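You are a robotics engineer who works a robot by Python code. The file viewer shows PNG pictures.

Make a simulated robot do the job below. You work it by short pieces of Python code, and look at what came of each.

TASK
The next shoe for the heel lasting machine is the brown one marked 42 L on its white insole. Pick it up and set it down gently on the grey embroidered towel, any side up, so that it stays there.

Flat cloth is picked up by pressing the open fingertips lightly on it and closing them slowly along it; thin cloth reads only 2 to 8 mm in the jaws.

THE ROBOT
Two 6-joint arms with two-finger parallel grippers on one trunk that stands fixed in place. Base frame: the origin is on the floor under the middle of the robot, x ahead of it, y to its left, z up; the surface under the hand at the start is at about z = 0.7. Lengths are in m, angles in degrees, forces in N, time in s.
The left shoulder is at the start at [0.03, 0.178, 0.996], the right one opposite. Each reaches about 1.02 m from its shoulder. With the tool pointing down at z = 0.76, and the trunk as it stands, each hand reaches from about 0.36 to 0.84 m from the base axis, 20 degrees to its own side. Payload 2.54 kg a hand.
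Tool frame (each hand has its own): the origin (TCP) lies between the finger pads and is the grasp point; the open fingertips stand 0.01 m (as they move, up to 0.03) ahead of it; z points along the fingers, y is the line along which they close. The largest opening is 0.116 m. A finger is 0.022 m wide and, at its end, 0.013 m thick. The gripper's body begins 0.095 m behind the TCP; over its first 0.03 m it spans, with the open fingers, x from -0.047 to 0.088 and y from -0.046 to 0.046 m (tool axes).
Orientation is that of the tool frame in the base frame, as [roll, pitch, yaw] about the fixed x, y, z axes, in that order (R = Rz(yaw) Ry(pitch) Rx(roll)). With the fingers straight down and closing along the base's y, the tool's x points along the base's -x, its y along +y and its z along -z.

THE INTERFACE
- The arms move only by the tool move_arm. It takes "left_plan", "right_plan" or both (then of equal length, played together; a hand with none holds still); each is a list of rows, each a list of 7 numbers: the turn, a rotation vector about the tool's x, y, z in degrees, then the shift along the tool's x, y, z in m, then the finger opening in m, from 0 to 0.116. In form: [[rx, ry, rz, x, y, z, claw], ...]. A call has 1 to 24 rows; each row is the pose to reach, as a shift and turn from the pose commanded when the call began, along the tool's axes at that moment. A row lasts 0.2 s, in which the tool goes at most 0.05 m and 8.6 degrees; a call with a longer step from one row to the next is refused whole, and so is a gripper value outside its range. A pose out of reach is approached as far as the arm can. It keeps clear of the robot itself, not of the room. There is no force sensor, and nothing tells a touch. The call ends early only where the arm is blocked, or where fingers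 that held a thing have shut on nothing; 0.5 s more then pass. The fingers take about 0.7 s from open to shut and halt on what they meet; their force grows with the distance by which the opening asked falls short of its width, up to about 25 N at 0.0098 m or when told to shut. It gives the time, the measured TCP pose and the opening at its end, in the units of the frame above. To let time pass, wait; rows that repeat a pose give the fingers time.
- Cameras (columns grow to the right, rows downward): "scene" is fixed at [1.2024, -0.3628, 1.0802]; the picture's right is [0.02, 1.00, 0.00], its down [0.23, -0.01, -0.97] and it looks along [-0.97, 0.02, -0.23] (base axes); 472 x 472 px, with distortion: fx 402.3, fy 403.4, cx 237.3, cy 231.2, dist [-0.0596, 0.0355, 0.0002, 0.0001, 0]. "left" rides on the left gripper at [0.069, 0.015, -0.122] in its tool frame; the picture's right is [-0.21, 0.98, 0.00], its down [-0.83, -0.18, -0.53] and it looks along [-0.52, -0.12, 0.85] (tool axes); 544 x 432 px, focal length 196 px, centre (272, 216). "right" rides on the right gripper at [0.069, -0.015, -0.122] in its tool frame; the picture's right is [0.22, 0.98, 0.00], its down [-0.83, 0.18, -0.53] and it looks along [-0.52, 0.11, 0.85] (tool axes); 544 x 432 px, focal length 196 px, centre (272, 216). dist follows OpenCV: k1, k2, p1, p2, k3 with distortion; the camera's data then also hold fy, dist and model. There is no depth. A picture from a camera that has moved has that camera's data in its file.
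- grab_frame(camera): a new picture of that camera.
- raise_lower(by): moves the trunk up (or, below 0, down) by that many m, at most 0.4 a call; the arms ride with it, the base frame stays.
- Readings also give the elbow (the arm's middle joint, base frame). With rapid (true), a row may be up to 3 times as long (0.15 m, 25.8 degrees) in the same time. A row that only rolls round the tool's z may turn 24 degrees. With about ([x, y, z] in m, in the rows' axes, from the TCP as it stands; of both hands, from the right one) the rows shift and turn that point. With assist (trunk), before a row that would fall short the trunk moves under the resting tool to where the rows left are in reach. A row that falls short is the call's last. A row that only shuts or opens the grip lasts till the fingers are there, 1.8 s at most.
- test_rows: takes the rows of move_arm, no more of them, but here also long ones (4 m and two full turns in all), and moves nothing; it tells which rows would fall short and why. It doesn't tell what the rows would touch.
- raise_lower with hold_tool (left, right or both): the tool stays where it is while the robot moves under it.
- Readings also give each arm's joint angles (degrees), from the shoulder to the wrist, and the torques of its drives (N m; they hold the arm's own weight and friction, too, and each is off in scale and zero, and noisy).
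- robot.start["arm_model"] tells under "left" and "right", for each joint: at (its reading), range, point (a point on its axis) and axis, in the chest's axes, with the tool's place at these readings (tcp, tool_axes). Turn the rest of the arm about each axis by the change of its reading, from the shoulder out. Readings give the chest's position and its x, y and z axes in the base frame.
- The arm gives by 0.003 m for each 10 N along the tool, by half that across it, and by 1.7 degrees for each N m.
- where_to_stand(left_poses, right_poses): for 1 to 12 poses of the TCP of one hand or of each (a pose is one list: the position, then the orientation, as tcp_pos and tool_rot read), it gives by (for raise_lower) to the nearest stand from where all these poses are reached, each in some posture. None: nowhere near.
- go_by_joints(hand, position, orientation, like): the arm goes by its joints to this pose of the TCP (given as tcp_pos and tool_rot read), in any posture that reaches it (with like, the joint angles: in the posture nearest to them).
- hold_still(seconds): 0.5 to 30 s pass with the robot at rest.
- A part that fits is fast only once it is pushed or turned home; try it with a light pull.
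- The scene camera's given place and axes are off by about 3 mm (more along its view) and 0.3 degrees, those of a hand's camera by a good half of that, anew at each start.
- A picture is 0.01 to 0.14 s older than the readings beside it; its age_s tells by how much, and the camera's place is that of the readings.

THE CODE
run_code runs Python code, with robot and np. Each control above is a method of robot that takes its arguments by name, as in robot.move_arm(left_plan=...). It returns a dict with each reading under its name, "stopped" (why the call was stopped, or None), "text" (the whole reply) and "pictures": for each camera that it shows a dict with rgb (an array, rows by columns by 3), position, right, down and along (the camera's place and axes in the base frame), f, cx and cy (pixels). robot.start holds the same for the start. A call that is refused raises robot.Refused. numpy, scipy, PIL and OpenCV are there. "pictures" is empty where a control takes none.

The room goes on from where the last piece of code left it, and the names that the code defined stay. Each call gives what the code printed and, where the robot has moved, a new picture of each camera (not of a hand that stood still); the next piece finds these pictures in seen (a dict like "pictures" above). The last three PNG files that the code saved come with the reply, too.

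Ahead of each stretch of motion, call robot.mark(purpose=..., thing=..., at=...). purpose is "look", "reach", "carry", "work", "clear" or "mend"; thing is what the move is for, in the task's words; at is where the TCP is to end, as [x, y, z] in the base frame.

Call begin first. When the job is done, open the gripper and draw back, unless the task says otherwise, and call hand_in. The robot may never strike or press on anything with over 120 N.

Request:
begin()

```text
The code runs in /workdir/runs/start0.
clock: 0.0
left_tcp_pos: [0.5035, -0.0669, 1.0162]
left_tool_rot: [179.9, 0.0, -179.9]
left_finger_gap: 0.1163
left_joint angles: [-27.5, 18.4, 0.0, 102.0, -0.1, 89.9, 27.6]
left_joint torques: [0.32, -17.47, 0.94, -10.96, 0.12, 0.05, 0.05]
left_elbow: [0.1272, 0.126, 1.3334]
right_tcp_pos: [0.3159, -0.3825, 1.0141]
right_tool_rot: [179.9, -0.2, -180.0]
right_finger_gap: 0.1158
right_joint angles: [35.7, -10.9, 0.0, 104.8, 0.0, 90.0, -35.7]
right_joint torques: [-0.02, -7.71, 0.13, -12.61, 0.14, -0.05, -0.02]
right_elbow: [-0.0225, -0.141, 1.3435]
trunk travel left (down, up): [-0.044, 0.496]
chest position: [0.0025, -0.0013, 0.9953]
chest axes: [[1.0, 0.0004, -0.002], [-0.0004, 1.0, 0.001], [0.002, -0.001, 1.0]]
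at 0 s; pictures: scene, right, left
```

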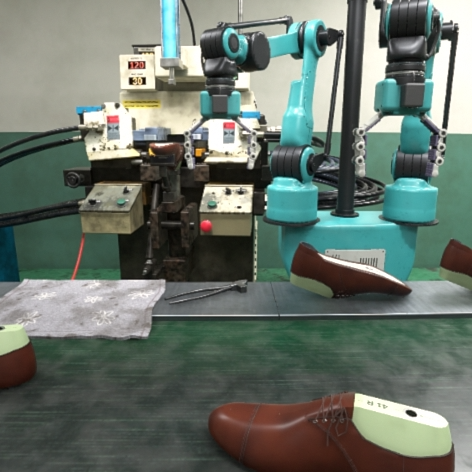

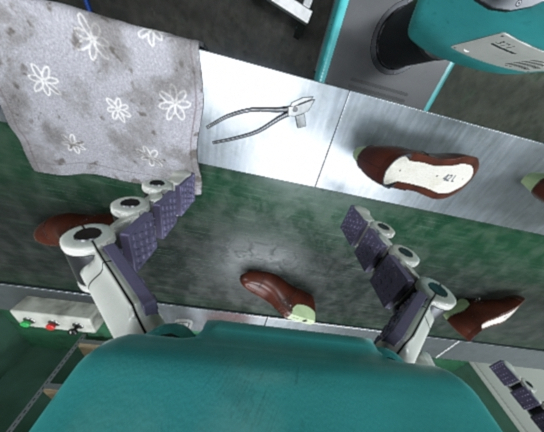

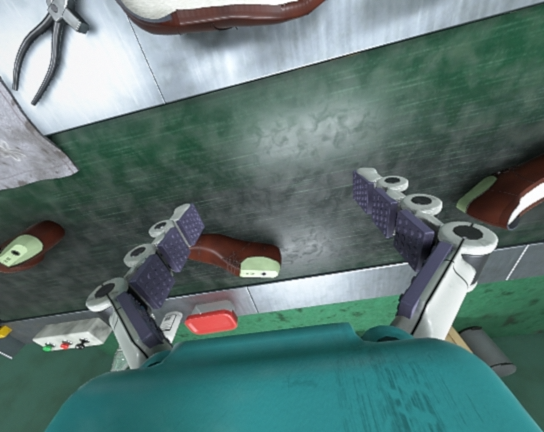

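```python
from PIL import Image
import cv2
S=robot.start
print(S.keys())
for k,p in S['pictures'].items():
    print(k,{a:b for a,b in p.items() if a!='rgb'})
def crop(p,box,name,s=4):
    im=Image.fromarray(np.asarray(p['rgb']).astype(np.uint8)).crop(box)
    im.resize((im.width*s,im.height*s),Image.BICUBIC).save(name)
P=S['pictures']
crop(P['right'],(330,110,544,240),'a.png',6)
crop(P['scene'],(0,200,472,472),'b.png',3)
crop(P['left'],(0,0,544,300),'c.png',3)
print(S['arm_model'])
```

```text
dict_keys(['stopped', 'text', 'clock', 'left_tcp_pos', 'left_tool_rot', 'left_finger_gap', 'left_joint angles', 'left_joint torques', 'left_elbow', 'right_tcp_pos', 'right_tool_rot', 'right_finger_gap', 'right_joint angles', 'right_joint torques', 'right_elbow', 'trunk travel left (down, up)', 'chest position', 'chest axes', 'pictures', 'arm_model'])
scene {'position': array([ 1.2024, -0.3628,  1.0802]), 'right': array([0.0226, 0.9997, 0.    ]), 'down': array([ 0.2327, -0.0053, -0.9725]), 'along': array([-0.9723,  0.022 , -0.2327]), 'f': 402.3, 'cx': 237.3, 'cy': 231.2, 'fy': 403.4, 'dist': array([-0.0596,  0.0355,  0.0002,  0.0001,  0.    ]), 'model': 'radial', 'age_s': 0.07}
right {'position': array([ 0.2451, -0.3973,  1.1344]), 'right': array([-0.2134,  0.9769,  0.0026]), 'down': array([0.8269, 0.1792, 0.5331]), 'along': array([ 0.5204,  0.1159, -0.8461]), 'f': 196.5, 'cx': 272.0, 'cy': 216.0, 'age_s': 0.024}
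left {'position': array([ 0.4335, -0.0529,  1.1387]), 'right': array([0.2117, 0.9773, 0.0014]), 'down': array([ 0.8257, -0.1797,  0.5347]), 'along': array([ 0.5229, -0.112 , -0.845 ]), 'f': 196.5, 'cx': 272.0, 'cy': 216.0, 'age_s': 0.037}
{'left': {'at': [-27.52, 18.43, 0.0, 102.04, -0.08, 89.88, 27.58], 'range': [[-129.0, 129.0], [-52.0, 84.0], [0.0, 0.0], [28.0, 167.0], [-164.0, 164.0], [-115.0, 115.0], [-172.0, 172.0]], 'point': [[0.0283, 0.179, -0.1626], [0.028, 0.1791, 0.0012], [0.0576, 0.1637, 0.1019], [0.1265, 0.1278, 0.3369], [0.4097, -0.0197, 0.2695], [0.4984, -0.066, 0.2698], [0.4987, -0.066, 0.2048]], 'axis': [[-0.002, 0.001, 1.0], [0.0, 0.0, 0.0], [0.0, 0.0, 0.0], [0.0, 0.0, 0.0], [-0.8868, 0.4621, -0.0022], [0.4621, 0.8868, 0.0015], [-0.0045, 0.0007, 1.0]], 'slides': [False, False, False, False, False, False, False], 'tcp': [0.4995, -0.0661, 0.0248], 'tool_axes': [[-1.0, -0.001, -0.0045], [-0.001, 1.0, -0.0007], [0.0045, -0.0007, -1.0]]}, 'right': {'at': [35.71, -10.93, 0.0, 104.79, 0.03, 89.95, -35.73], 'range': [[-129.0, 129.0], [-52.0, 84.0], [0.0, 0.0], [28.0, 167.0], [-164.0, 164.0], [-115.0, 115.0], [-172.0, 172.0]], 'point': [[0.0283, -0.1773, -0.1622], [0.028, -0.1771, 0.0016], [0.0115, -0.1653, 0.1057], [-0.0271, -0.1376, 0.3486], [0.2293, -0.3219, 0.266], [0.3105, -0.3803, 0.2662], [0.3107, -0.3804, 0.2012]], 'axis': [[0.002, -0.001, -1.0], [0.0, 0.0, 0.0], [0.0, 0.0, 0.0], [0.0, 0.0, 0.0], [0.8119, -0.5837, 0.0022], [0.5837, 0.8119, 0.0008], [0.003, -0.0011, -1.0]], 'slides': [False, False, False, False, False, False, False], 'tcp': [0.3112, -0.3806, 0.0212], 'tool_axes': [[-1.0, -0.0003, -0.003], [-0.0003, 1.0, -0.0011], [0.003, -0.0011, -1.0]]}}
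at 0 s; pictures: a.png, b.png, c.png
```

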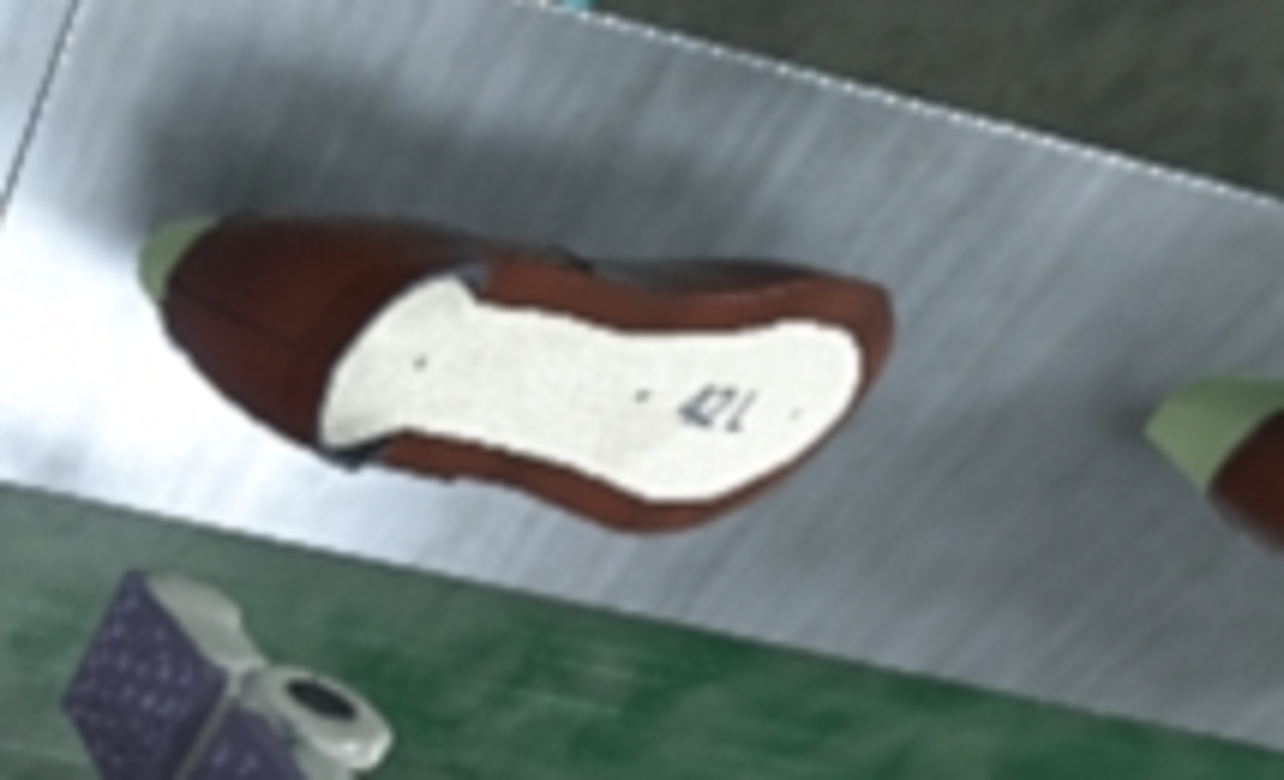

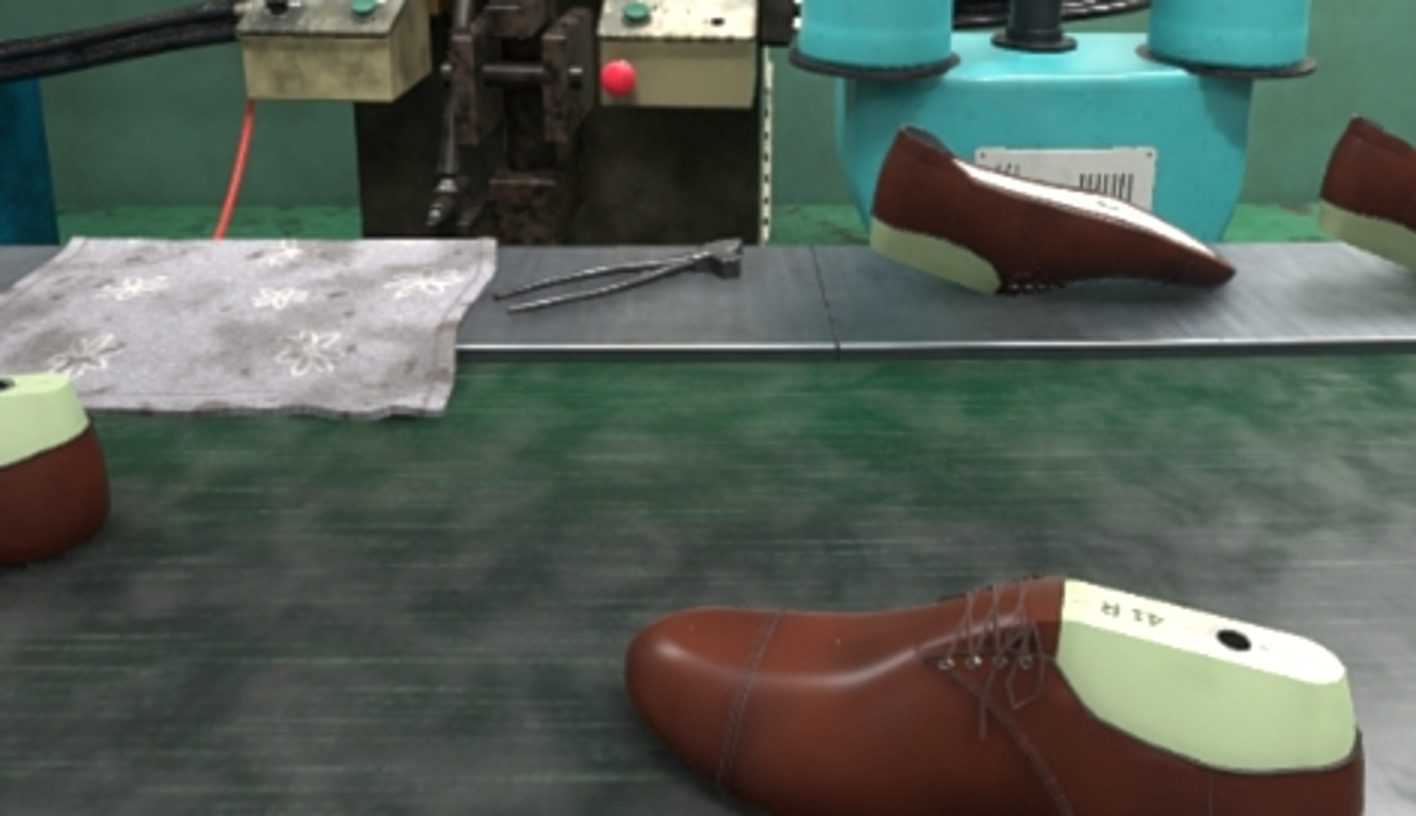

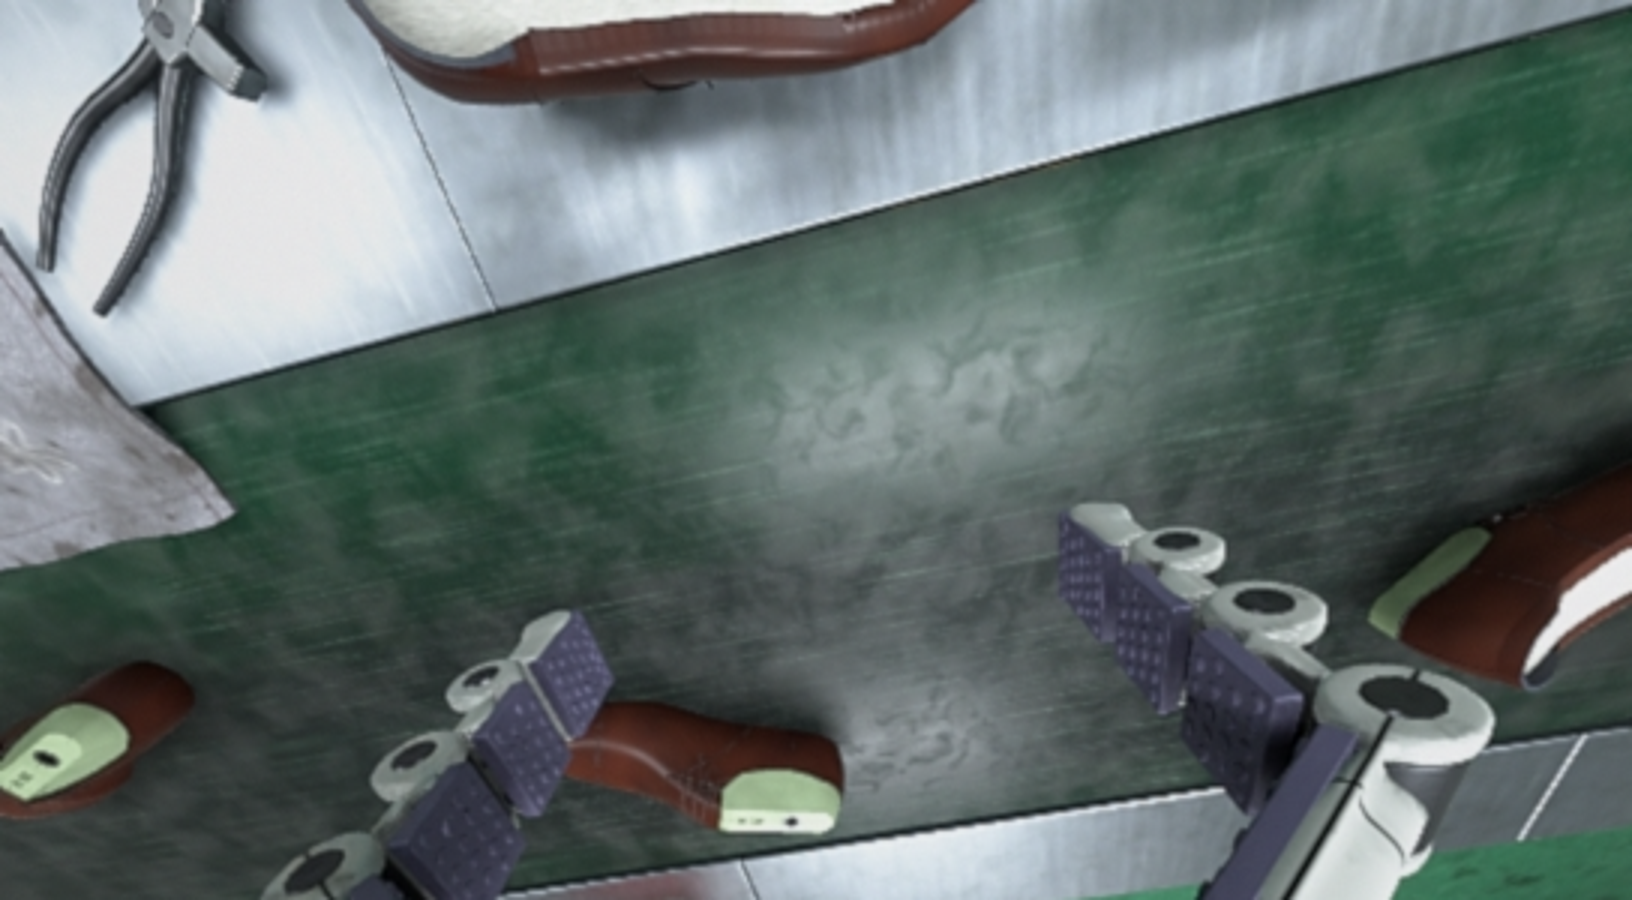

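```python
def ray(p,u,v):
    if 'dist' in p:
        K=np.array([[p['f'],0,p['cx']],[0,p['fy'],p['cy']],[0,0,1]])
        x,y=cv2.undistortPoints(np.array([[[u,v]]],float),K,np.array(p['dist']))[0,0]
    else:
        x=(u-p['cx'])/p['f'];y=(v-p['cy'])/p['f']
    d=np.array(p['along'])+x*np.array(p['right'])+y*np.array(p['down'])
    return np.array(p['position']),d/np.linalg.norm(d)
def onz(p,u,v,z):
    o,d=ray(p,u,v);return o+d*(z-o[2])/d[2]
def tri(*obs):
    A=np.zeros((3,3));b=np.zeros(3);R=[]
    for p,u,v in obs:
        o,d=ray(p,u,v);M=np.eye(3)-np.outer(d,d);A+=M;b+=M@o;R.append((M,o))
    X=np.linalg.solve(A,b)
    return X.round(4),[round(float(np.linalg.norm(M@(X-o))),4) for M,o in R]
def proj(p,X):
    d=np.array(X)-p['position'];x=d@p['right']/(d@p['along']);y=d@p['down']/(d@p['along'])
    if 'dist' in p:
        k=p['dist'];r=x*x+y*y;s=1+k[0]*r+k[1]*r*r
        return np.array([p['cx']+p['f']*x*s,p['cy']+p['fy']*y*s])
    return np.array([p['cx']+p['f']*x,p['cy']+p['f']*y])
crop(P['scene'],(270,225,430,325),'a.png',8)
crop(P['right'],(0,0,340,230),'b.png',4)
crop(P['scene'],(0,260,270,350),'c.png',6)
sc,r,l=P['scene'],P['right'],P['left']
print('seam front',tri((sc,278.5,314.5),(r,316,186),(l,165.3,103)))
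print('seam back',tri((sc,271,282),(r,348,90)))
print('towel corner',tri((sc,148,338),(r,201,194),(l,77.5,171)))
print('pliers tips',tri((sc,165,299),(r,207,127),(l,15,90)),tri((sc,169.5,303),(r,213,142),(l,33.5,104)))
print('toe',tri((sc,411.5,290),(r,478.5,162)))
print('label',tri((sc,369,268),(r,449,178)))
```

```text
seam front (array([ 0.4069, -0.2556,  0.7052]), [0.0007, 0.0015, 0.0015])
seam back (array([ 0.2115, -0.2559,  0.7048]), [0.0041, 0.0041])
towel corner (array([ 0.4892, -0.5217,  0.6982]), [0.0014, 0.0012, 0.0023])
pliers tips (array([ 0.3305, -0.5105,  0.7109]), [0.0004, 0.0015, 0.0013]) (array([ 0.3564, -0.4965,  0.7117]), [0.0006, 0.0011, 0.0012])
toe (array([0.2758, 0.0911, 0.7004]), [0.0061, 0.0061])
label (array([ 0.3091, -0.0312,  0.7748]), [0.0008, 0.0008])
at 0 s; pictures: a.png, b.png, c.png
```

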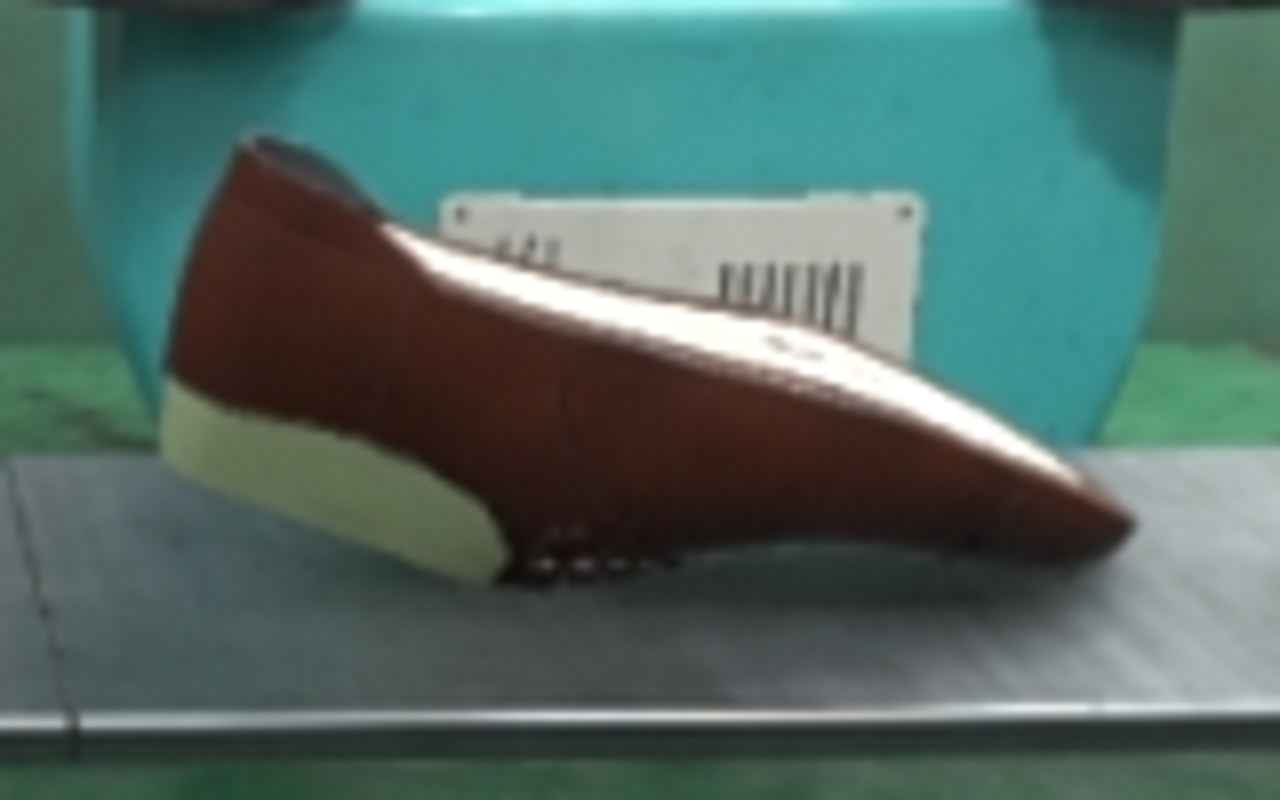

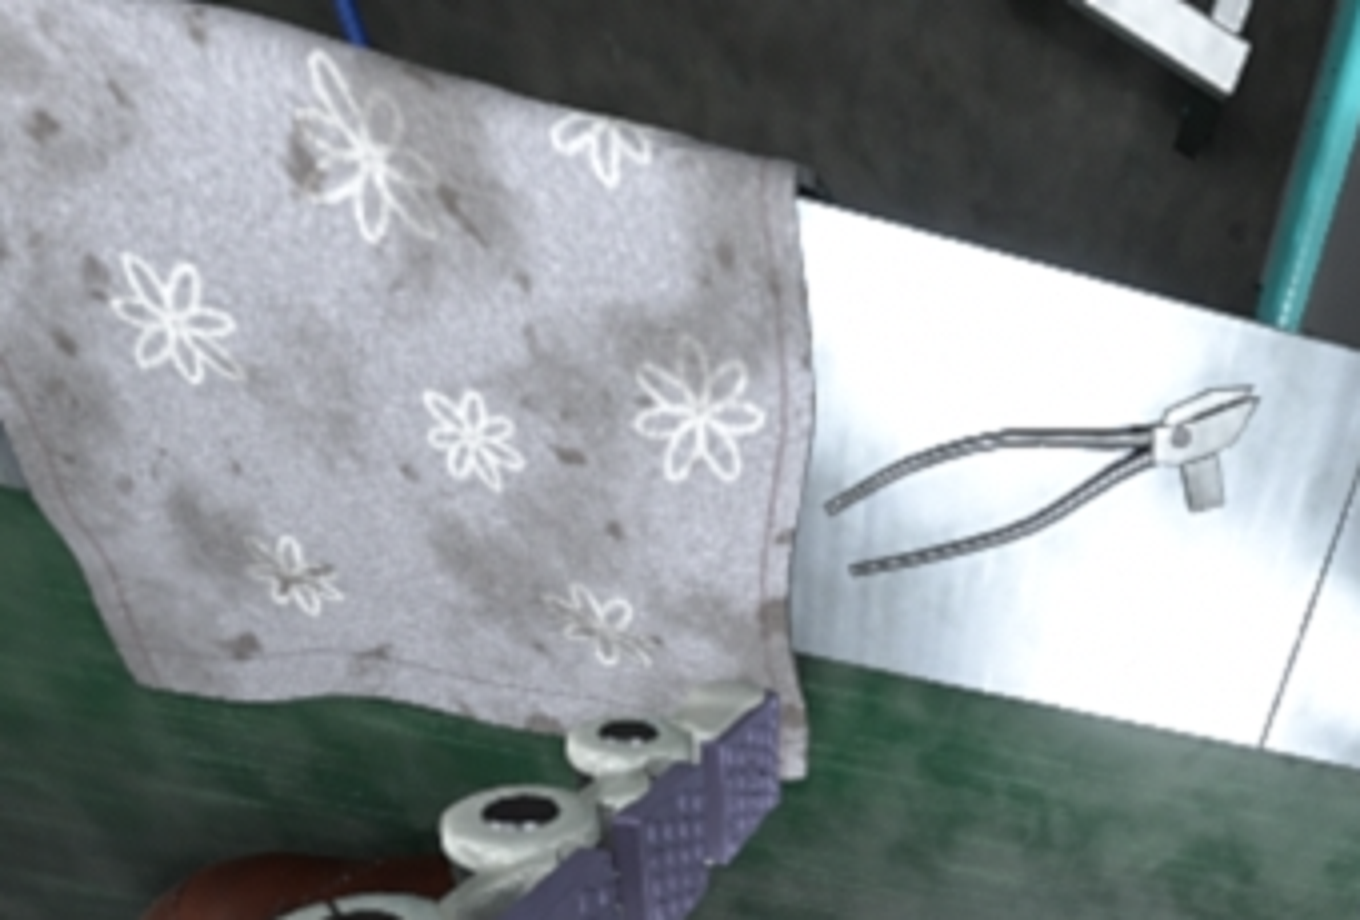

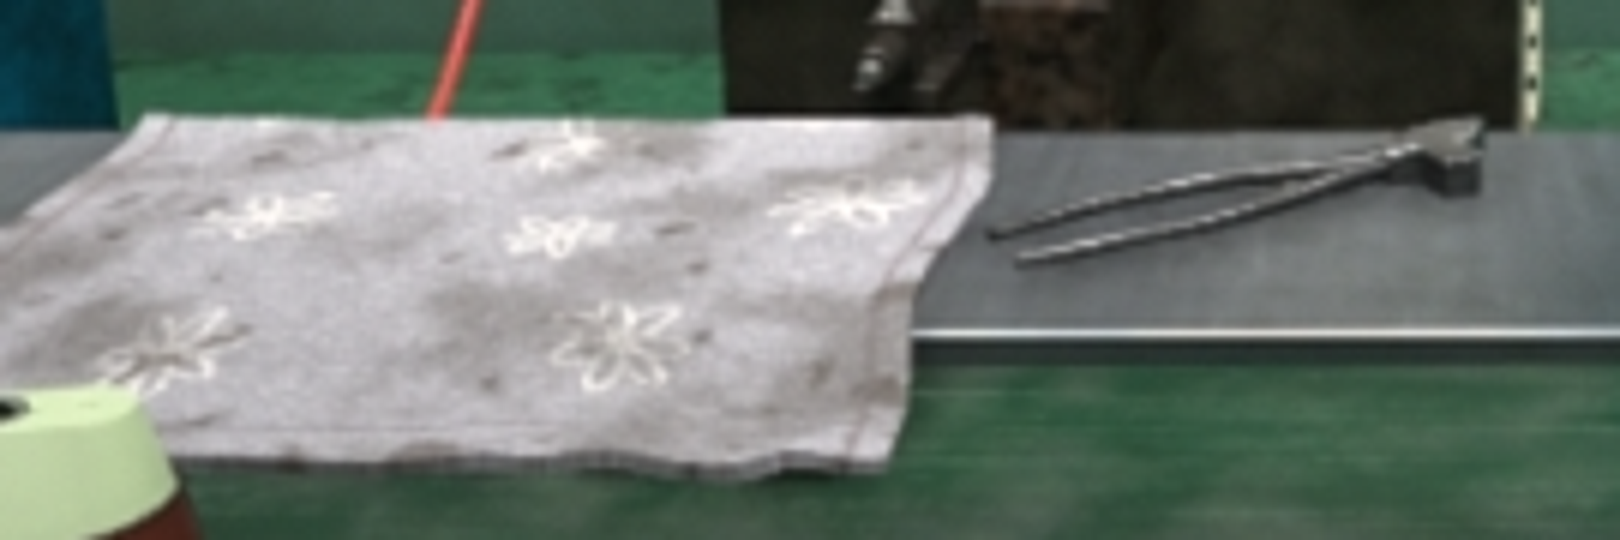

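```python
from scipy.spatial.transform import Rotation as Rot
np.set_printoptions(precision=4,suppress=True)
# towel flowers
for n,a,b in [('mid',(560,235),(472,438)),('r',(848,208),(700,420)),('l',(265,213),(172,320)),('fr',(620,345),(603,625)),('fl',(170,350),(293,577)),('back',(565,145),(368,160)),('backcorner',(992,120),(797,165))]:
    print(n,tri((sc,a[0]/6,260+a[1]/6),(r,b[0]/4,b[1]/4)))
print('towel edges',onz(sc,145/6,260+117/6,0.71),onz(sc,0,260+228/6,0.71),onz(r,140/4,685/4,0.698),onz(r,30/4,490/4,0.71),onz(r,810/4,400/4,0.71))
# silhouettes
sil_s=np.array([(245,133),(290,140),(335,165),(385,222),(480,255),(600,285),(720,305),(820,325),(915,365),(1010,425),(1085,475),(1137,520),(1110,550),(1060,568),(980,558),(880,540),(800,540),(700,555),(600,582),(500,587),(440,575),(300,522),(165,462),(163,400),(175,330),(205,230)])/8+[270,225]
sil_r=np.array([(140,265),(160,230),(215,215),(330,215),(430,228),(500,248),(560,252),(600,265),(700,262),(790,262),(860,278),(888,295),(894,335),(870,390),(820,445),(740,505),(680,530),(620,530),(530,492),(440,478),(385,465),(345,468),(280,432),(210,380),(165,330)])/6+[330,110]
sil_l=np.array([(345,0),(385,55),(440,95),(490,105),(560,98),(650,88),(720,80),(830,72),(920,45),(975,0),(1100,-900),(200,-900)])/3
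def projN(p,X):
    d=X-p['position'];w=d@p['along'];x=d@p['right']/w;y=d@p['down']/w
    if 'dist' in p:
        k=p['dist'];q=x*x+y*y;s=1+k[0]*q+k[1]*q*q;x=x*s;y=y*s
    return np.c_[p['cx']+p['f']*x,p['cy']+p.get('fy',p['f'])*y]
def inside(poly,uv):
    m=np.zeros((1200*4,1200*4),np.uint8);cv2.fillPoly(m,[((poly+400)*4).astype(np.int32)],1)
    ij=np.clip(((uv+400)*4).astype(int),0,4799);return m[ij[:,1],ij[:,0]]>0
G=np.stack(np.meshgrid(np.arange(0.22,0.40,0.002),np.arange(-0.26,0.12,0.01),np.arange(0.705,0.86,0.005),indexing='ij'),-1).reshape(-1,3)
H=G[inside(sil_s,projN(sc,G))&inside(sil_r,projN(r,G))&inside(sil_l,projN(l,G))]
for y in np.unique(H[:,1]):
    h=H[H[:,1]==y];s='y %.2f z %.3f-%.3f x %.3f-%.3f |'%(y,h[:,2].min(),h[:,2].max(),h[:,0].min(),h[:,0].max())
    for z in (0.715,0.735,0.75,0.765,0.78,0.795):
        k=h[abs(h[:,2]-z)<0.001]
        s+=' %.3f:'%z+('%.3f-%.3f'%(k[:,0].min(),k[:,0].max()) if len(k) else '     -     ')
    print(s)
for x in (0.29,0.30,0.31,0.32):
    print(x,robot.where_to_stand(right_poses=[[x,-0.10,0.755,180,0,90],[x,-0.10,0.90,180,0,90],[0.32,-0.71,0.765,180,0,90]])['text'])
```

```text
mid (array([ 0.3341, -0.6755,  0.7125]), [0.0009, 0.0009])
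r (array([ 0.3037, -0.5706,  0.7108]), [0.0008, 0.0008])
l (array([ 0.3137, -0.7981,  0.7123]), [0.0025, 0.0025])
fr (array([ 0.4156, -0.6285,  0.7053]), [0.001, 0.001])
fl (array([ 0.4238, -0.7842,  0.7068]), [0.0019, 0.0019])
back (array([ 0.2374, -0.7022,  0.7108]), [0.0039, 0.0039])
backcorner (array([ 0.2014, -0.5286,  0.7097]), [0.001, 0.001])
towel edges [ 0.1935 -0.9076  0.71  ] [ 0.3187 -0.9036  0.71  ] [ 0.5101 -0.8933  0.698 ] [ 0.4044 -0.8914  0.71  ] [ 0.2845 -0.5198  0.71  ]
y -0.21 z 0.735-0.805 x 0.288-0.326 | 0.715:     -      0.735:0.300-0.302 0.750:0.294-0.322 0.765:0.290-0.326 0.780:0.290-0.324 0.795:0.304-0.322
y -0.20 z 0.730-0.835 x 0.278-0.332 | 0.715:     -      0.735:0.296-0.318 0.750:0.290-0.328 0.765:0.288-0.330 0.780:0.284-0.332 0.795:0.280-0.332
y -0.19 z 0.725-0.845 x 0.276-0.336 | 0.715:     -      0.735:0.292-0.328 0.750:0.288-0.330 0.765:0.286-0.334 0.780:0.282-0.336 0.795:0.280-0.336
y -0.18 z 0.720-0.840 x 0.274-0.340 | 0.715:     -      0.735:0.290-0.328 0.750:0.286-0.332 0.765:0.282-0.334 0.780:0.280-0.338 0.795:0.278-0.340
y -0.17 z 0.715-0.830 x 0.274-0.342 | 0.715:0.292-0.296 0.735:0.288-0.330 0.750:0.284-0.334 0.765:0.282-0.336 0.780:0.280-0.340 0.795:0.278-0.342
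y -0.16 z 0.710-0.820 x 0.276-0.344 | 0.715:0.290-0.310 0.735:0.286-0.332 0.750:0.284-0.334 0.765:0.280-0.338 0.780:0.278-0.340 0.795:0.278-0.344
y -0.15 z 0.705-0.815 x 0.276-0.346 | 0.715:0.288-0.322 0.735:0.284-0.332 0.750:0.282-0.336 0.765:0.280-0.338 0.780:0.278-0.342 0.795:0.278-0.346
y -0.14 z 0.705-0.815 x 0.276-0.346 | 0.715:0.286-0.330 0.735:0.284-0.334 0.750:0.282-0.338 0.765:0.280-0.340 0.780:0.278-0.344 0.795:0.276-0.344
y -0.13 z 0.705-0.810 x 0.276-0.346 | 0.715:0.286-0.330 0.735:0.282-0.336 0.750:0.282-0.338 0.765:0.280-0.342 0.780:0.278-0.344 0.795:0.276-0.342
y -0.12 z 0.705-0.805 x 0.276-0.346 | 0.715:0.284-0.332 0.735:0.282-0.336 0.750:0.282-0.340 0.765:0.280-0.342 0.780:0.276-0.346 0.795:0.278-0.342
y -0.11 z 0.705-0.805 x 0.276-0.348 | 0.715:0.284-0.334 0.735:0.282-0.338 0.750:0.282-0.342 0.765:0.278-0.344 0.780:0.276-0.348 0.795:0.290-0.342
y -0.10 z 0.705-0.800 x 0.276-0.348 | 0.715:0.284-0.334 0.735:0.284-0.340 0.750:0.280-0.342 0.765:0.278-0.346 0.780:0.276-0.348 0.795:0.300-0.342
y -0.09 z 0.705-0.800 x 0.272-0.348 | 0.715:0.284-0.336 0.735:0.282-0.340 0.750:0.280-0.344 0.765:0.278-0.346 0.780:0.274-0.346 0.795:0.312-0.342
y -0.08 z 0.705-0.800 x 0.272-0.350 | 0.715:0.284-0.334 0.735:0.280-0.342 0.750:0.280-0.346 0.765:0.276-0.348 0.780:0.272-0.346 0.795:0.318-0.344
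y -0.07 z 0.705-0.800 x 0.270-0.350 | 0.715:0.282-0.330 0.735:0.280-0.344 0.750:0.278-0.346 0.765:0.274-0.350 0.780:0.270-0.348 0.795:0.326-0.344
y -0.06 z 0.705-0.795 x 0.268-0.350 | 0.715:0.282-0.326 0.735:0.280-0.346 0.750:0.276-0.348 0.765:0.270-0.350 0.780:0.276-0.348 0.795:0.332-0.346
y -0.05 z 0.705-0.795 x 0.266-0.352 | 0.715:0.282-0.320 0.735:0.278-0.346 0.750:0.272-0.350 0.765:0.268-0.352 0.780:0.282-0.350 0.795:0.342-0.346
y -0.04 z 0.705-0.790 x 0.266-0.354 | 0.715:0.280-0.318 0.735:0.276-0.348 0.750:0.270-0.352 0.765:0.266-0.354 0.780:0.290-0.352 0.795:     -     
y -0.03 z 0.705-0.790 x 0.264-0.356 | 0.715:0.278-0.316 0.735:0.272-0.350 0.750:0.268-0.354 0.765:0.264-0.356 0.780:0.298-0.350 0.795:     -     
y -0.02 z 0.705-0.785 x 0.264-0.356 | 0.715:0.276-0.314 0.735:0.270-0.350 0.750:0.266-0.354 0.765:0.264-0.356 0.780:0.308-0.348 0.795:     -     
y -0.01 z 0.705-0.780 x 0.264-0.356 | 0.715:0.274-0.314 0.735:0.268-0.350 0.750:0.266-0.354 0.765:0.264-0.354 0.780:0.332-0.340 0.795:     -     
y 0.00 z 0.705-0.775 x 0.264-0.354 | 0.715:0.272-0.314 0.735:0.266-0.350 0.750:0.266-0.354 0.765:0.272-0.350 0.780:     -      0.795:     -     
y 0.01 z 0.705-0.765 x 0.266-0.354 | 0.715:0.268-0.322 0.735:0.266-0.350 0.750:0.266-0.354 0.765:0.296-0.340 0.780:     -      0.795:     -     
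y 0.02 z 0.705-0.760 x 0.266-0.350 | 0.715:0.268-0.328 0.735:0.266-0.350 0.750:0.268-0.350 0.765:     -      0.780:     -      0.795:     -     
y 0.03 z 0.705-0.755 x 0.266-0.348 | 0.715:0.268-0.332 0.735:0.266-0.346 0.750:0.274-0.338 0.765:     -      0.780:     -      0.795:     -     
y 0.04 z 0.705-0.745 x 0.266-0.342 | 0.715:0.268-0.336 0.735:0.270-0.342 0.750:     -      0.765:     -      0.780:     -      0.795:     -     
y 0.05 z 0.705-0.740 x 0.268-0.334 | 0.715:0.268-0.334 0.735:0.278-0.324 0.750:     -      0.765:     -      0.780:     -      0.795:     -     
y 0.06 z 0.705-0.730 x 0.268-0.308 | 0.715:0.270-0.302 0.735:     -      0.750:     -      0.765:     -      0.780:     -      0.795:     -     
y 0.07 z 0.705-0.705 x 0.270-0.272 | 0.715:     -      0.735:     -      0.750:     -      0.765:     -      0.780:     -      0.795:     -     
0.29 by: None
0.3 by: None
0.31 by: None
0.32 by: None
at 0 s; pictures: scene
```

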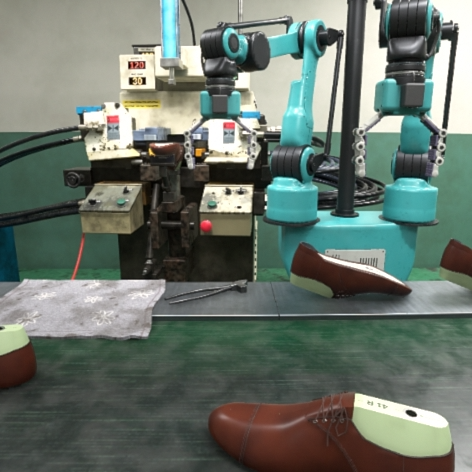

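```python
def RR(rpy): return Rot.from_euler('xyz',rpy,degrees=True)
def row(p0,R0,p,R,g):
    return list((R0.inv()*R).as_rotvec(degrees=True))+list(R0.inv().apply(np.array(p)-np.array(p0)))+[g]
p0=np.array(S['right_tcp_pos']);R0=RR(S['right_tool_rot'])
for yaw in (90,-90):
  for p in ([0.312,-0.10,0.90],[0.312,-0.10,0.755],[0.32,-0.73,0.765]):
    t=robot.test_rows(right_plan=[row(p0,R0,p,RR([180,0,yaw]),0.116)])
    print(yaw,p,t['text'],'|',robot.where_to_stand(right_poses=[p+[180,0,yaw]])['text'])
crop(sc,(160,0,472,260),'a.png',4)
```

```text
90 [0.312, -0.1, 0.9] every row is in reach | by: 0.0
90 [0.312, -0.1, 0.755] right hand would fall short: row 1 (row 1: joint 3 at its end (1 is at the shoulder); short by 0.019 m and 4.0 degrees; no clear posture reaches the last pose from here; it does with the tool turned by [0.0, 15.0, 0.0] degrees about the base axes; with assist the robot looks for a place from which the rows are in reach) | by: None
90 [0.32, -0.73, 0.765] every row is in reach | by: 0.0
-90 [0.312, -0.1, 0.9] every row is in reach | by: 0.0
-90 [0.312, -0.1, 0.755] right hand would fall short: row 1 (row 1: joint 3 at its end (1 is at the shoulder); short by 0.019 m and 4.0 degrees; no clear posture reaches the last pose from here; it does with the tool turned by [-11.0, 11.0, 0.0] degrees about the base axes; with assist the robot looks for a place from which the rows are in reach) | by: None
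-90 [0.32, -0.73, 0.765] every row is in reach | by: 0.0
at 0 s; pictures: scene, a.png
```

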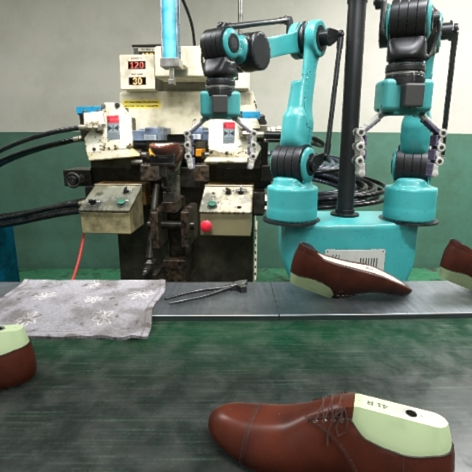

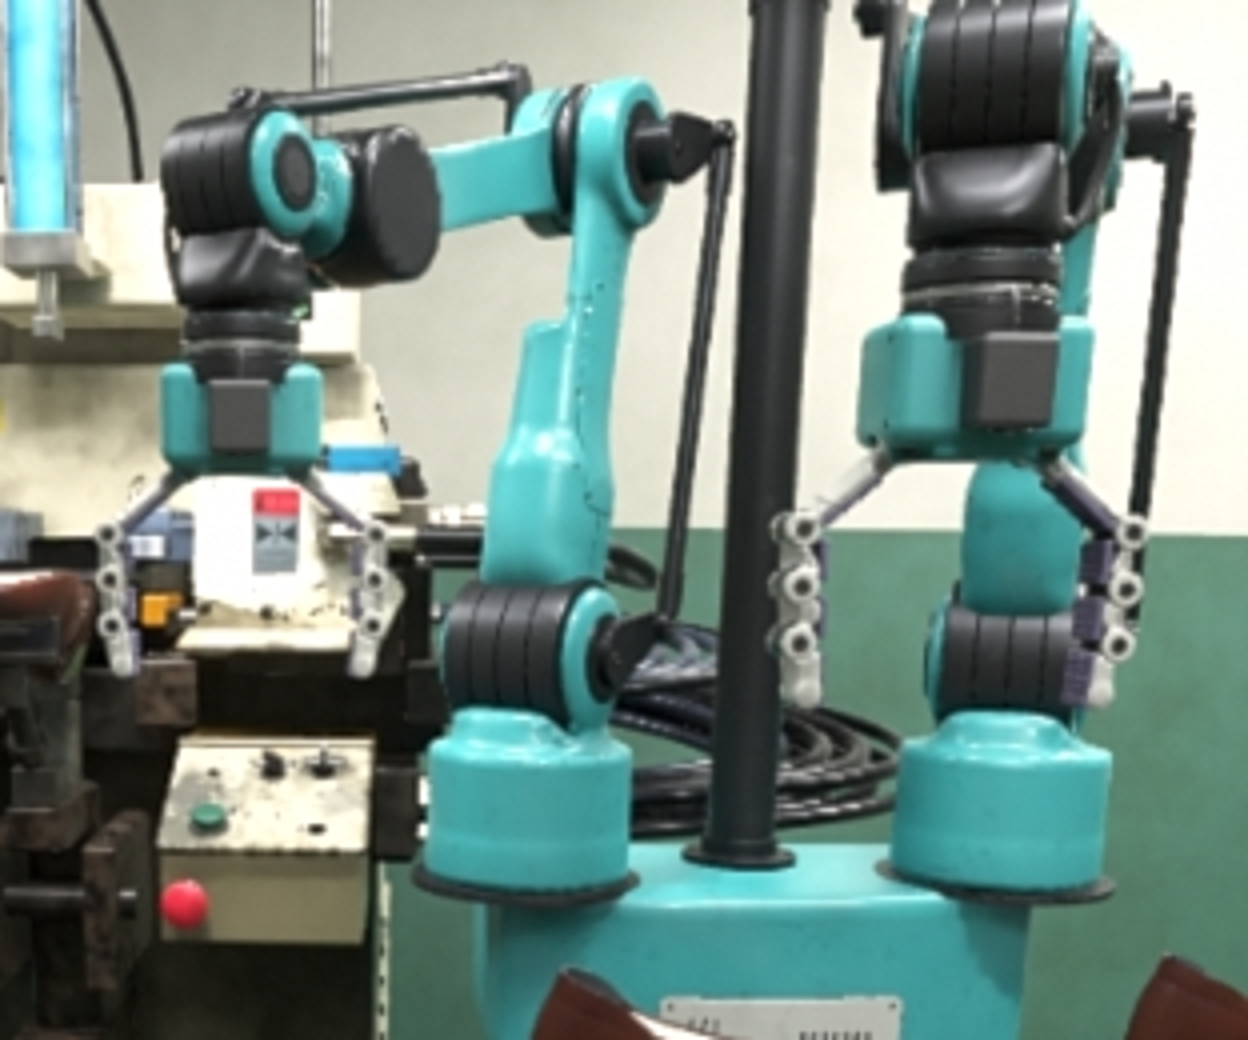

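```python
def tool(tx=0,ty=0,yaw=90):
    return Rot.from_euler('y',ty,degrees=True)*Rot.from_euler('x',tx,degrees=True)*RR([180,0,yaw])
for z in (0.755,0.765):
  for tx,ty in [(0,0),(-10,0),(-17,0),(-25,0),(0,5),(0,8),(0,11),(-10,5),(-10,8),(-17,5)]:
    R=tool(tx,ty);p=[0.312,-0.10,z]
    w=np.array(p)-R.apply([0,0,0.245])
    t=robot.test_rows(right_plan=[row(p0,R0,p,R,0.116)])
    print(z,tx,ty,'rad %.3f wz %.3f'%(np.hypot(w[0]-0.03,w[1]+0.178),w[2]),t['text'][:170],'|',robot.where_to_stand(right_poses=[p+list(R.as_euler('xyz',degrees=True))])['text'])
```

```text
0.755 0 0 rad 0.293 wz 1.000 right hand would fall short: row 1 (row 1: joint 3 at its end (1 is at the shoulder); short by 0.019 m and 4.0 degrees; no clear posture reaches the last pose from here;  | by: None
0.755 -10 0 rad 0.307 wz 0.996 right hand would fall short: row 1 (row 1: joint 3 at its end (1 is at the shoulder); short by 0.019 m and 4.0 degrees; no clear posture reaches the last pose from here;  | by: None
0.755 -17 0 rad 0.319 wz 0.989 right hand would fall short: row 1 (row 1: joint 3 at its end (1 is at the shoulder); short by 0.024 m and 6.0 degrees; no clear posture reaches the last pose from here;  | by: None
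0.755 -25 0 rad 0.335 wz 0.977 right hand would fall short: row 1 (row 1: joint 3 at its end (1 is at the shoulder); short by 0.035 m and 8.0 degrees; no clear posture reaches the last pose from here;  | by: None
0.755 0 5 rad 0.313 wz 0.999 right hand would fall short: row 1 (row 1: joint 3 at its end (1 is at the shoulder); short by 0.008 m and 2.0 degrees; no clear posture reaches the last pose from here;  | by: None
0.755 0 8 rad 0.326 wz 0.998 every row is in reach | by: 0.0
0.755 0 11 rad 0.338 wz 0.995 every row is in reach | by: 0.0
0.755 -10 5 rad 0.326 wz 0.995 right hand would fall short: row 1 (row 1: joint 3 at its end (1 is at the shoulder); short by 0.005 m and 1.0 degrees; no clear posture reaches the last pose from here;  | by: None
0.755 -10 8 rad 0.338 wz 0.994 every row is in reach | by: 0.0
0.755 -17 5 rad 0.337 wz 0.988 right hand would fall short: row 1 (row 1: joint 3 at its end (1 is at the shoulder); short by 0.009 m and 2.0 degrees; no clear posture reaches the last pose from here;  | by: None
0.765 0 0 rad 0.293 wz 1.010 right hand would fall short: row 1 (row 1: joint 3 at its end (1 is at the shoulder); short by 0.004 m and 1.0 degrees; no clear posture reaches the last pose from here;  | by: None
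0.765 -10 0 rad 0.307 wz 1.006 every row is in reach | by: 0.0
0.765 -17 0 rad 0.319 wz 0.999 right hand would fall short: row 1 (row 1: joint 3 at its end (1 is at the shoulder); short by 0.004 m and 1.0 degrees; no clear posture reaches the last pose from here;  | by: None
0.765 -25 0 rad 0.335 wz 0.987 right hand would fall short: row 1 (row 1: joint 3 at its end (1 is at the shoulder); short by 0.012 m and 3.0 degrees; no clear posture reaches the last pose from here;  | by: None
0.765 0 5 rad 0.313 wz 1.009 every row is in reach | by: 0.0
0.765 0 8 rad 0.326 wz 1.008 every row is in reach | by: 0.0
0.765 0 11 rad 0.338 wz 1.005 every row is in reach | by: 0.0
0.765 -10 5 rad 0.326 wz 1.005 every row is in reach | by: 0.0
0.765 -10 8 rad 0.338 wz 1.004 every row is in reach | by: 0.0
0.765 -17 5 rad 0.337 wz 0.998 every row is in reach | by: 0.0
at 0 s; pictures: scene
```

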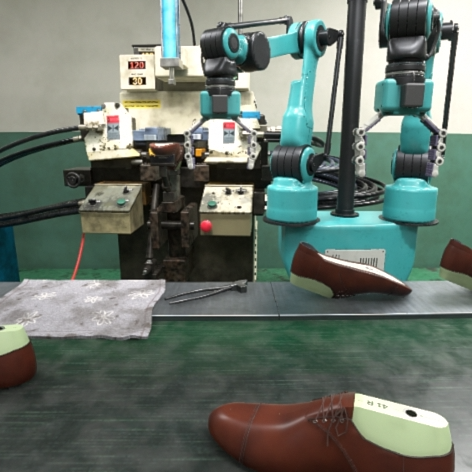

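```python
from scipy.spatial.transform import Slerp
def ease(n,a=0.25):
    t=np.linspace(0,1,2001);v=np.minimum(1,np.minimum(t,1-t)/a);v=np.sin(v*np.pi/2);s=np.cumsum(v);s=(s-s[0])/(s[-1]-s[0])
    return np.interp(np.arange(1,n+1)/n,t,s)
def show(o):
    print(o['stopped'],{k:o[k] for k in o if k.startswith('right') or k in('clock','chest position')})
robot.mark(purpose='reach',thing='brown shoe marked 42 L',at=[0.312,-0.098,0.87])
o=robot.raise_lower(by=-0.03);show(o)
p0=np.array(o['right_tcp_pos']);R0=RR(o['right_tool_rot'])
Rg=tool();ph=np.array([0.312,-0.098,0.87])
sl=Slerp([0,1],Rot.concatenate([R0,Rg]))
rows=[row(p0,R0,p0+(ph-p0)*s,sl(s),0.116) for s in ease(14)]
t=robot.test_rows(right_plan=rows+[row(p0,R0,[0.312,-0.098,z],Rg,0.116) for z in (0.83,0.79,0.755)])
print(t['text'])
if t['text'].startswith('every row'):
    o=robot.move_arm(right_plan=rows);show(o)
```

```text
None {'clock': 1.4, 'right_tcp_pos': [0.3156, -0.3826, 0.9822], 'right_tool_rot': [179.9, -0.2, -180.0], 'right_finger_gap': 0.1158, 'right_joint angles': [35.7, -10.8, 0.0, 104.8, 0.0, 90.0, -35.7], 'right_joint torques': [-0.52, -7.94, -0.17, -12.66, 0.16, -0.03, 0.04], 'right_elbow': [-0.0222, -0.1397, 1.3125], 'chest position': [0.0029, -0.001, 0.9648]}
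every row is in reach
None {'clock': 5.2, 'right_tcp_pos': [0.3108, -0.0976, 0.8703], 'right_tool_rot': [179.9, 0.1, 89.9], 'right_finger_gap': 0.1158, 'right_joint angles': [-16.6, -11.8, 0.0, 126.6, -0.2, 89.8, 106.6], 'right_joint torques': [-0.17, -6.44, -0.46, -10.31, 0.2, -0.11, 0.02], 'right_elbow': [-0.0382, -0.2001, 1.3127], "right joints allow a turn about the tool's z of": [60.0, -270.0], 'chest position': [0.0028, -0.0005, 0.9648]}
at 5 s; pictures: scene, right, left
```

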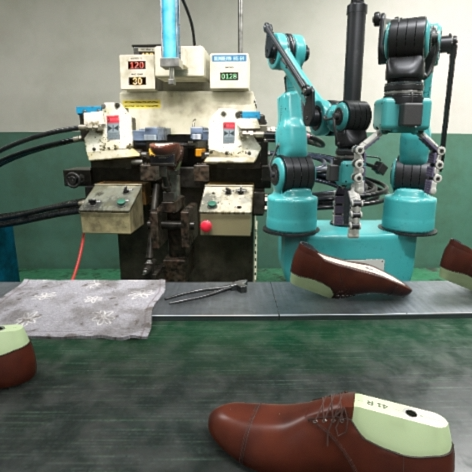

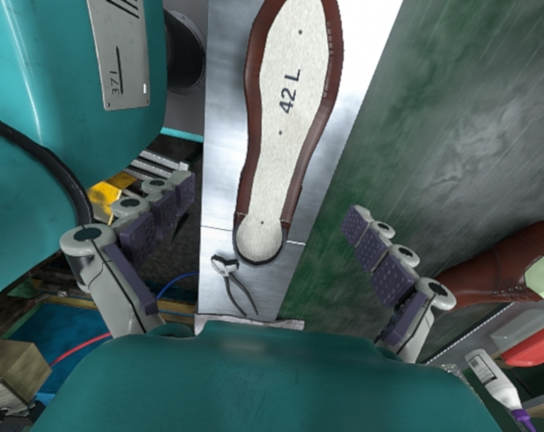

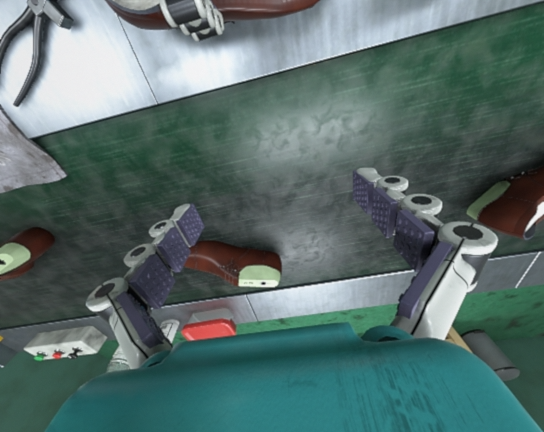

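```python
r2=seen['right'];sc2=seen['scene'];l2=seen['left']
crop(r2,(200,0,380,290),'a.png',4)
for a,b in [((420,361),(262,222.5)),((641,397),(281,133)),((795,413),(301,32))]:
    print('tack',tri((r,330+a[0]/6,110+a[1]/6),(r2,*b)))
im=np.asarray(r2['rgb']).astype(int)
m=(im[...,0]-im[...,1]>12)&(im[...,0]-im[...,2]>8)
for v in range(10,250,12):
    u=np.where(m[v,215:360])[0]+215
    if len(u)<2: continue
    out=[]
    for uu in (u.min(),u.max()+1):
        z=0.78
        for i in range(4):
            X=onz(r2,uu,v+.5,z);z=np.interp(X[1],[-0.2,-0.15,-0.10,-0.03,0.04],[0.81,0.795,0.778,0.762,0.73])
        out.append(X)
    print(v,out[0],out[1])
```

```text
tack (array([ 0.3105, -0.1542,  0.803 ]), [0.0009, 0.0009])
tack (array([ 0.3112, -0.0595,  0.7767]), [0.0008, 0.0008])
tack (array([0.3106, 0.0246, 0.7471]), [0.001, 0.001])
10 [0.2707 0.0337 0.733 ] [0.3435 0.0504 0.73  ]
22 [0.267  0.0234 0.7376] [0.3486 0.043  0.73  ]
34 [0.2661 0.0138 0.742 ] [0.3525 0.0345 0.7326]
46 [0.2652 0.004  0.7465] [0.3561 0.0254 0.7367]
58 [ 0.2652 -0.0057  0.7509] [0.3588 0.0159 0.741 ]
70 [ 0.2661 -0.0154  0.7553] [0.3595 0.0058 0.7456]
82 [ 0.2671 -0.0252  0.7598] [ 0.3602 -0.0045  0.7503]
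94 [ 0.2698 -0.0347  0.7631] [ 0.3609 -0.0149  0.7551]
106 [ 0.2735 -0.0444  0.7653] [ 0.3595 -0.0259  0.7601]
118 [ 0.2763 -0.0547  0.7676] [ 0.3575 -0.0373  0.7637]
130 [ 0.2792 -0.0653  0.7701] [ 0.3558 -0.0492  0.7664]
142 [ 0.2822 -0.0764  0.7726] [ 0.3529 -0.0617  0.7692]
154 [ 0.2822 -0.0886  0.7754] [ 0.3498 -0.0747  0.7722]
166 [ 0.2811 -0.1014  0.7785] [ 0.293  -0.099   0.7778]
178 [ 0.2801 -0.1142  0.7828] [ 0.3457 -0.1016  0.7785]
190 [ 0.279  -0.1274  0.7873] [ 0.3478 -0.1144  0.7829]
202 [ 0.279  -0.1406  0.7919] [ 0.3465 -0.1283  0.7877]
214 [ 0.3345 -0.1444  0.7932] [ 0.3451 -0.1425  0.7926]
226 [ 0.3377 -0.1583  0.7977] [ 0.3461 -0.1568  0.7972]
at 5 s; pictures: a.png
```

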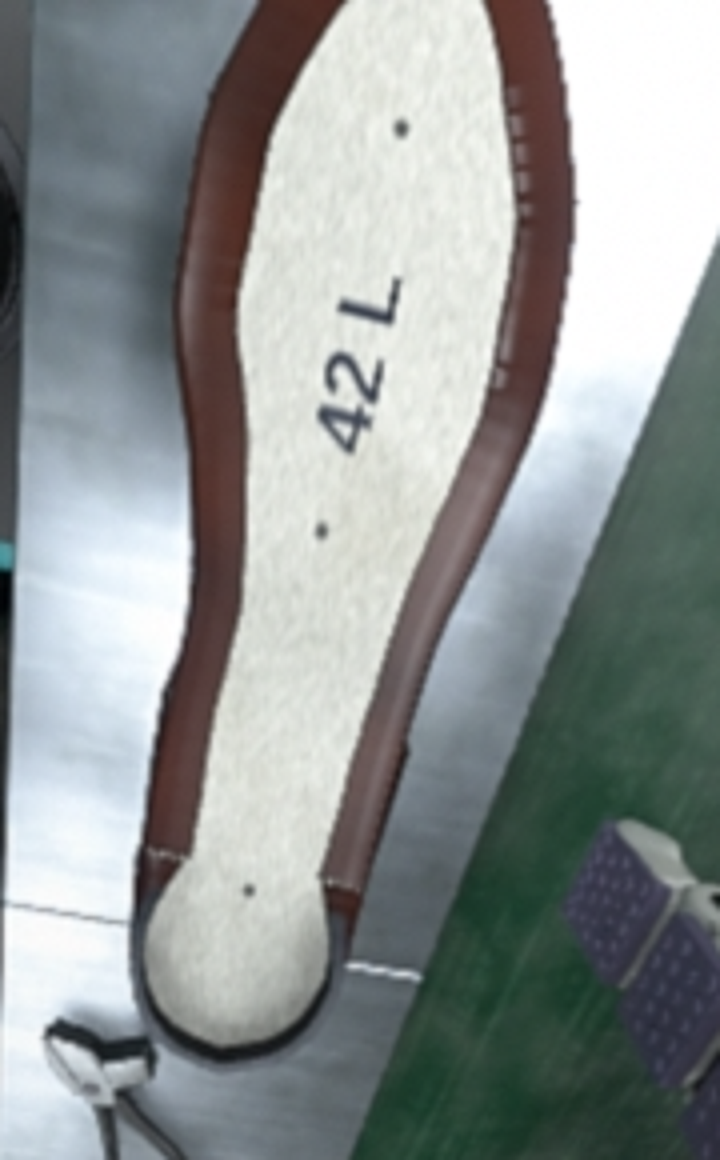

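```python
pg=np.array([0.313,-0.096,0.759])
robot.mark(purpose='reach',thing='brown shoe marked 42 L',at=list(pg))
rows=[row(ph,Rg,ph+(pg-ph)*s,Rg,0.116 if s<0.9 else 0.105) for s in ease(7)]
rows+=[row(ph,Rg,pg,Rg,g) for g in (0.075,0.03)]
o=robot.move_arm(right_plan=rows);show(o)
crop(robot.grab_frame(camera='scene')['pictures']['scene'],(270,185,430,325),'a.png',7)
```

```text
None {'clock': 8.4, 'right_tcp_pos': [0.313, -0.0939, 0.7609], 'right_tool_rot': [179.7, 0.0, 90.0], 'right_finger_gap': 0.0724, 'right_joint angles': [-16.7, 11.9, 0.0, 158.7, -0.1, 89.6, 106.7], 'right_joint torques': [0.27, -10.11, -0.03, -6.07, 0.01, 0.37, 0.01], 'right_elbow': [0.102, -0.1592, 1.3113], "right joints allow a turn about the tool's z of": [60.0, -270.0], 'chest position': [0.0017, -0.0007, 0.9645]}
at 8 s; pictures: scene, right, a.png
```

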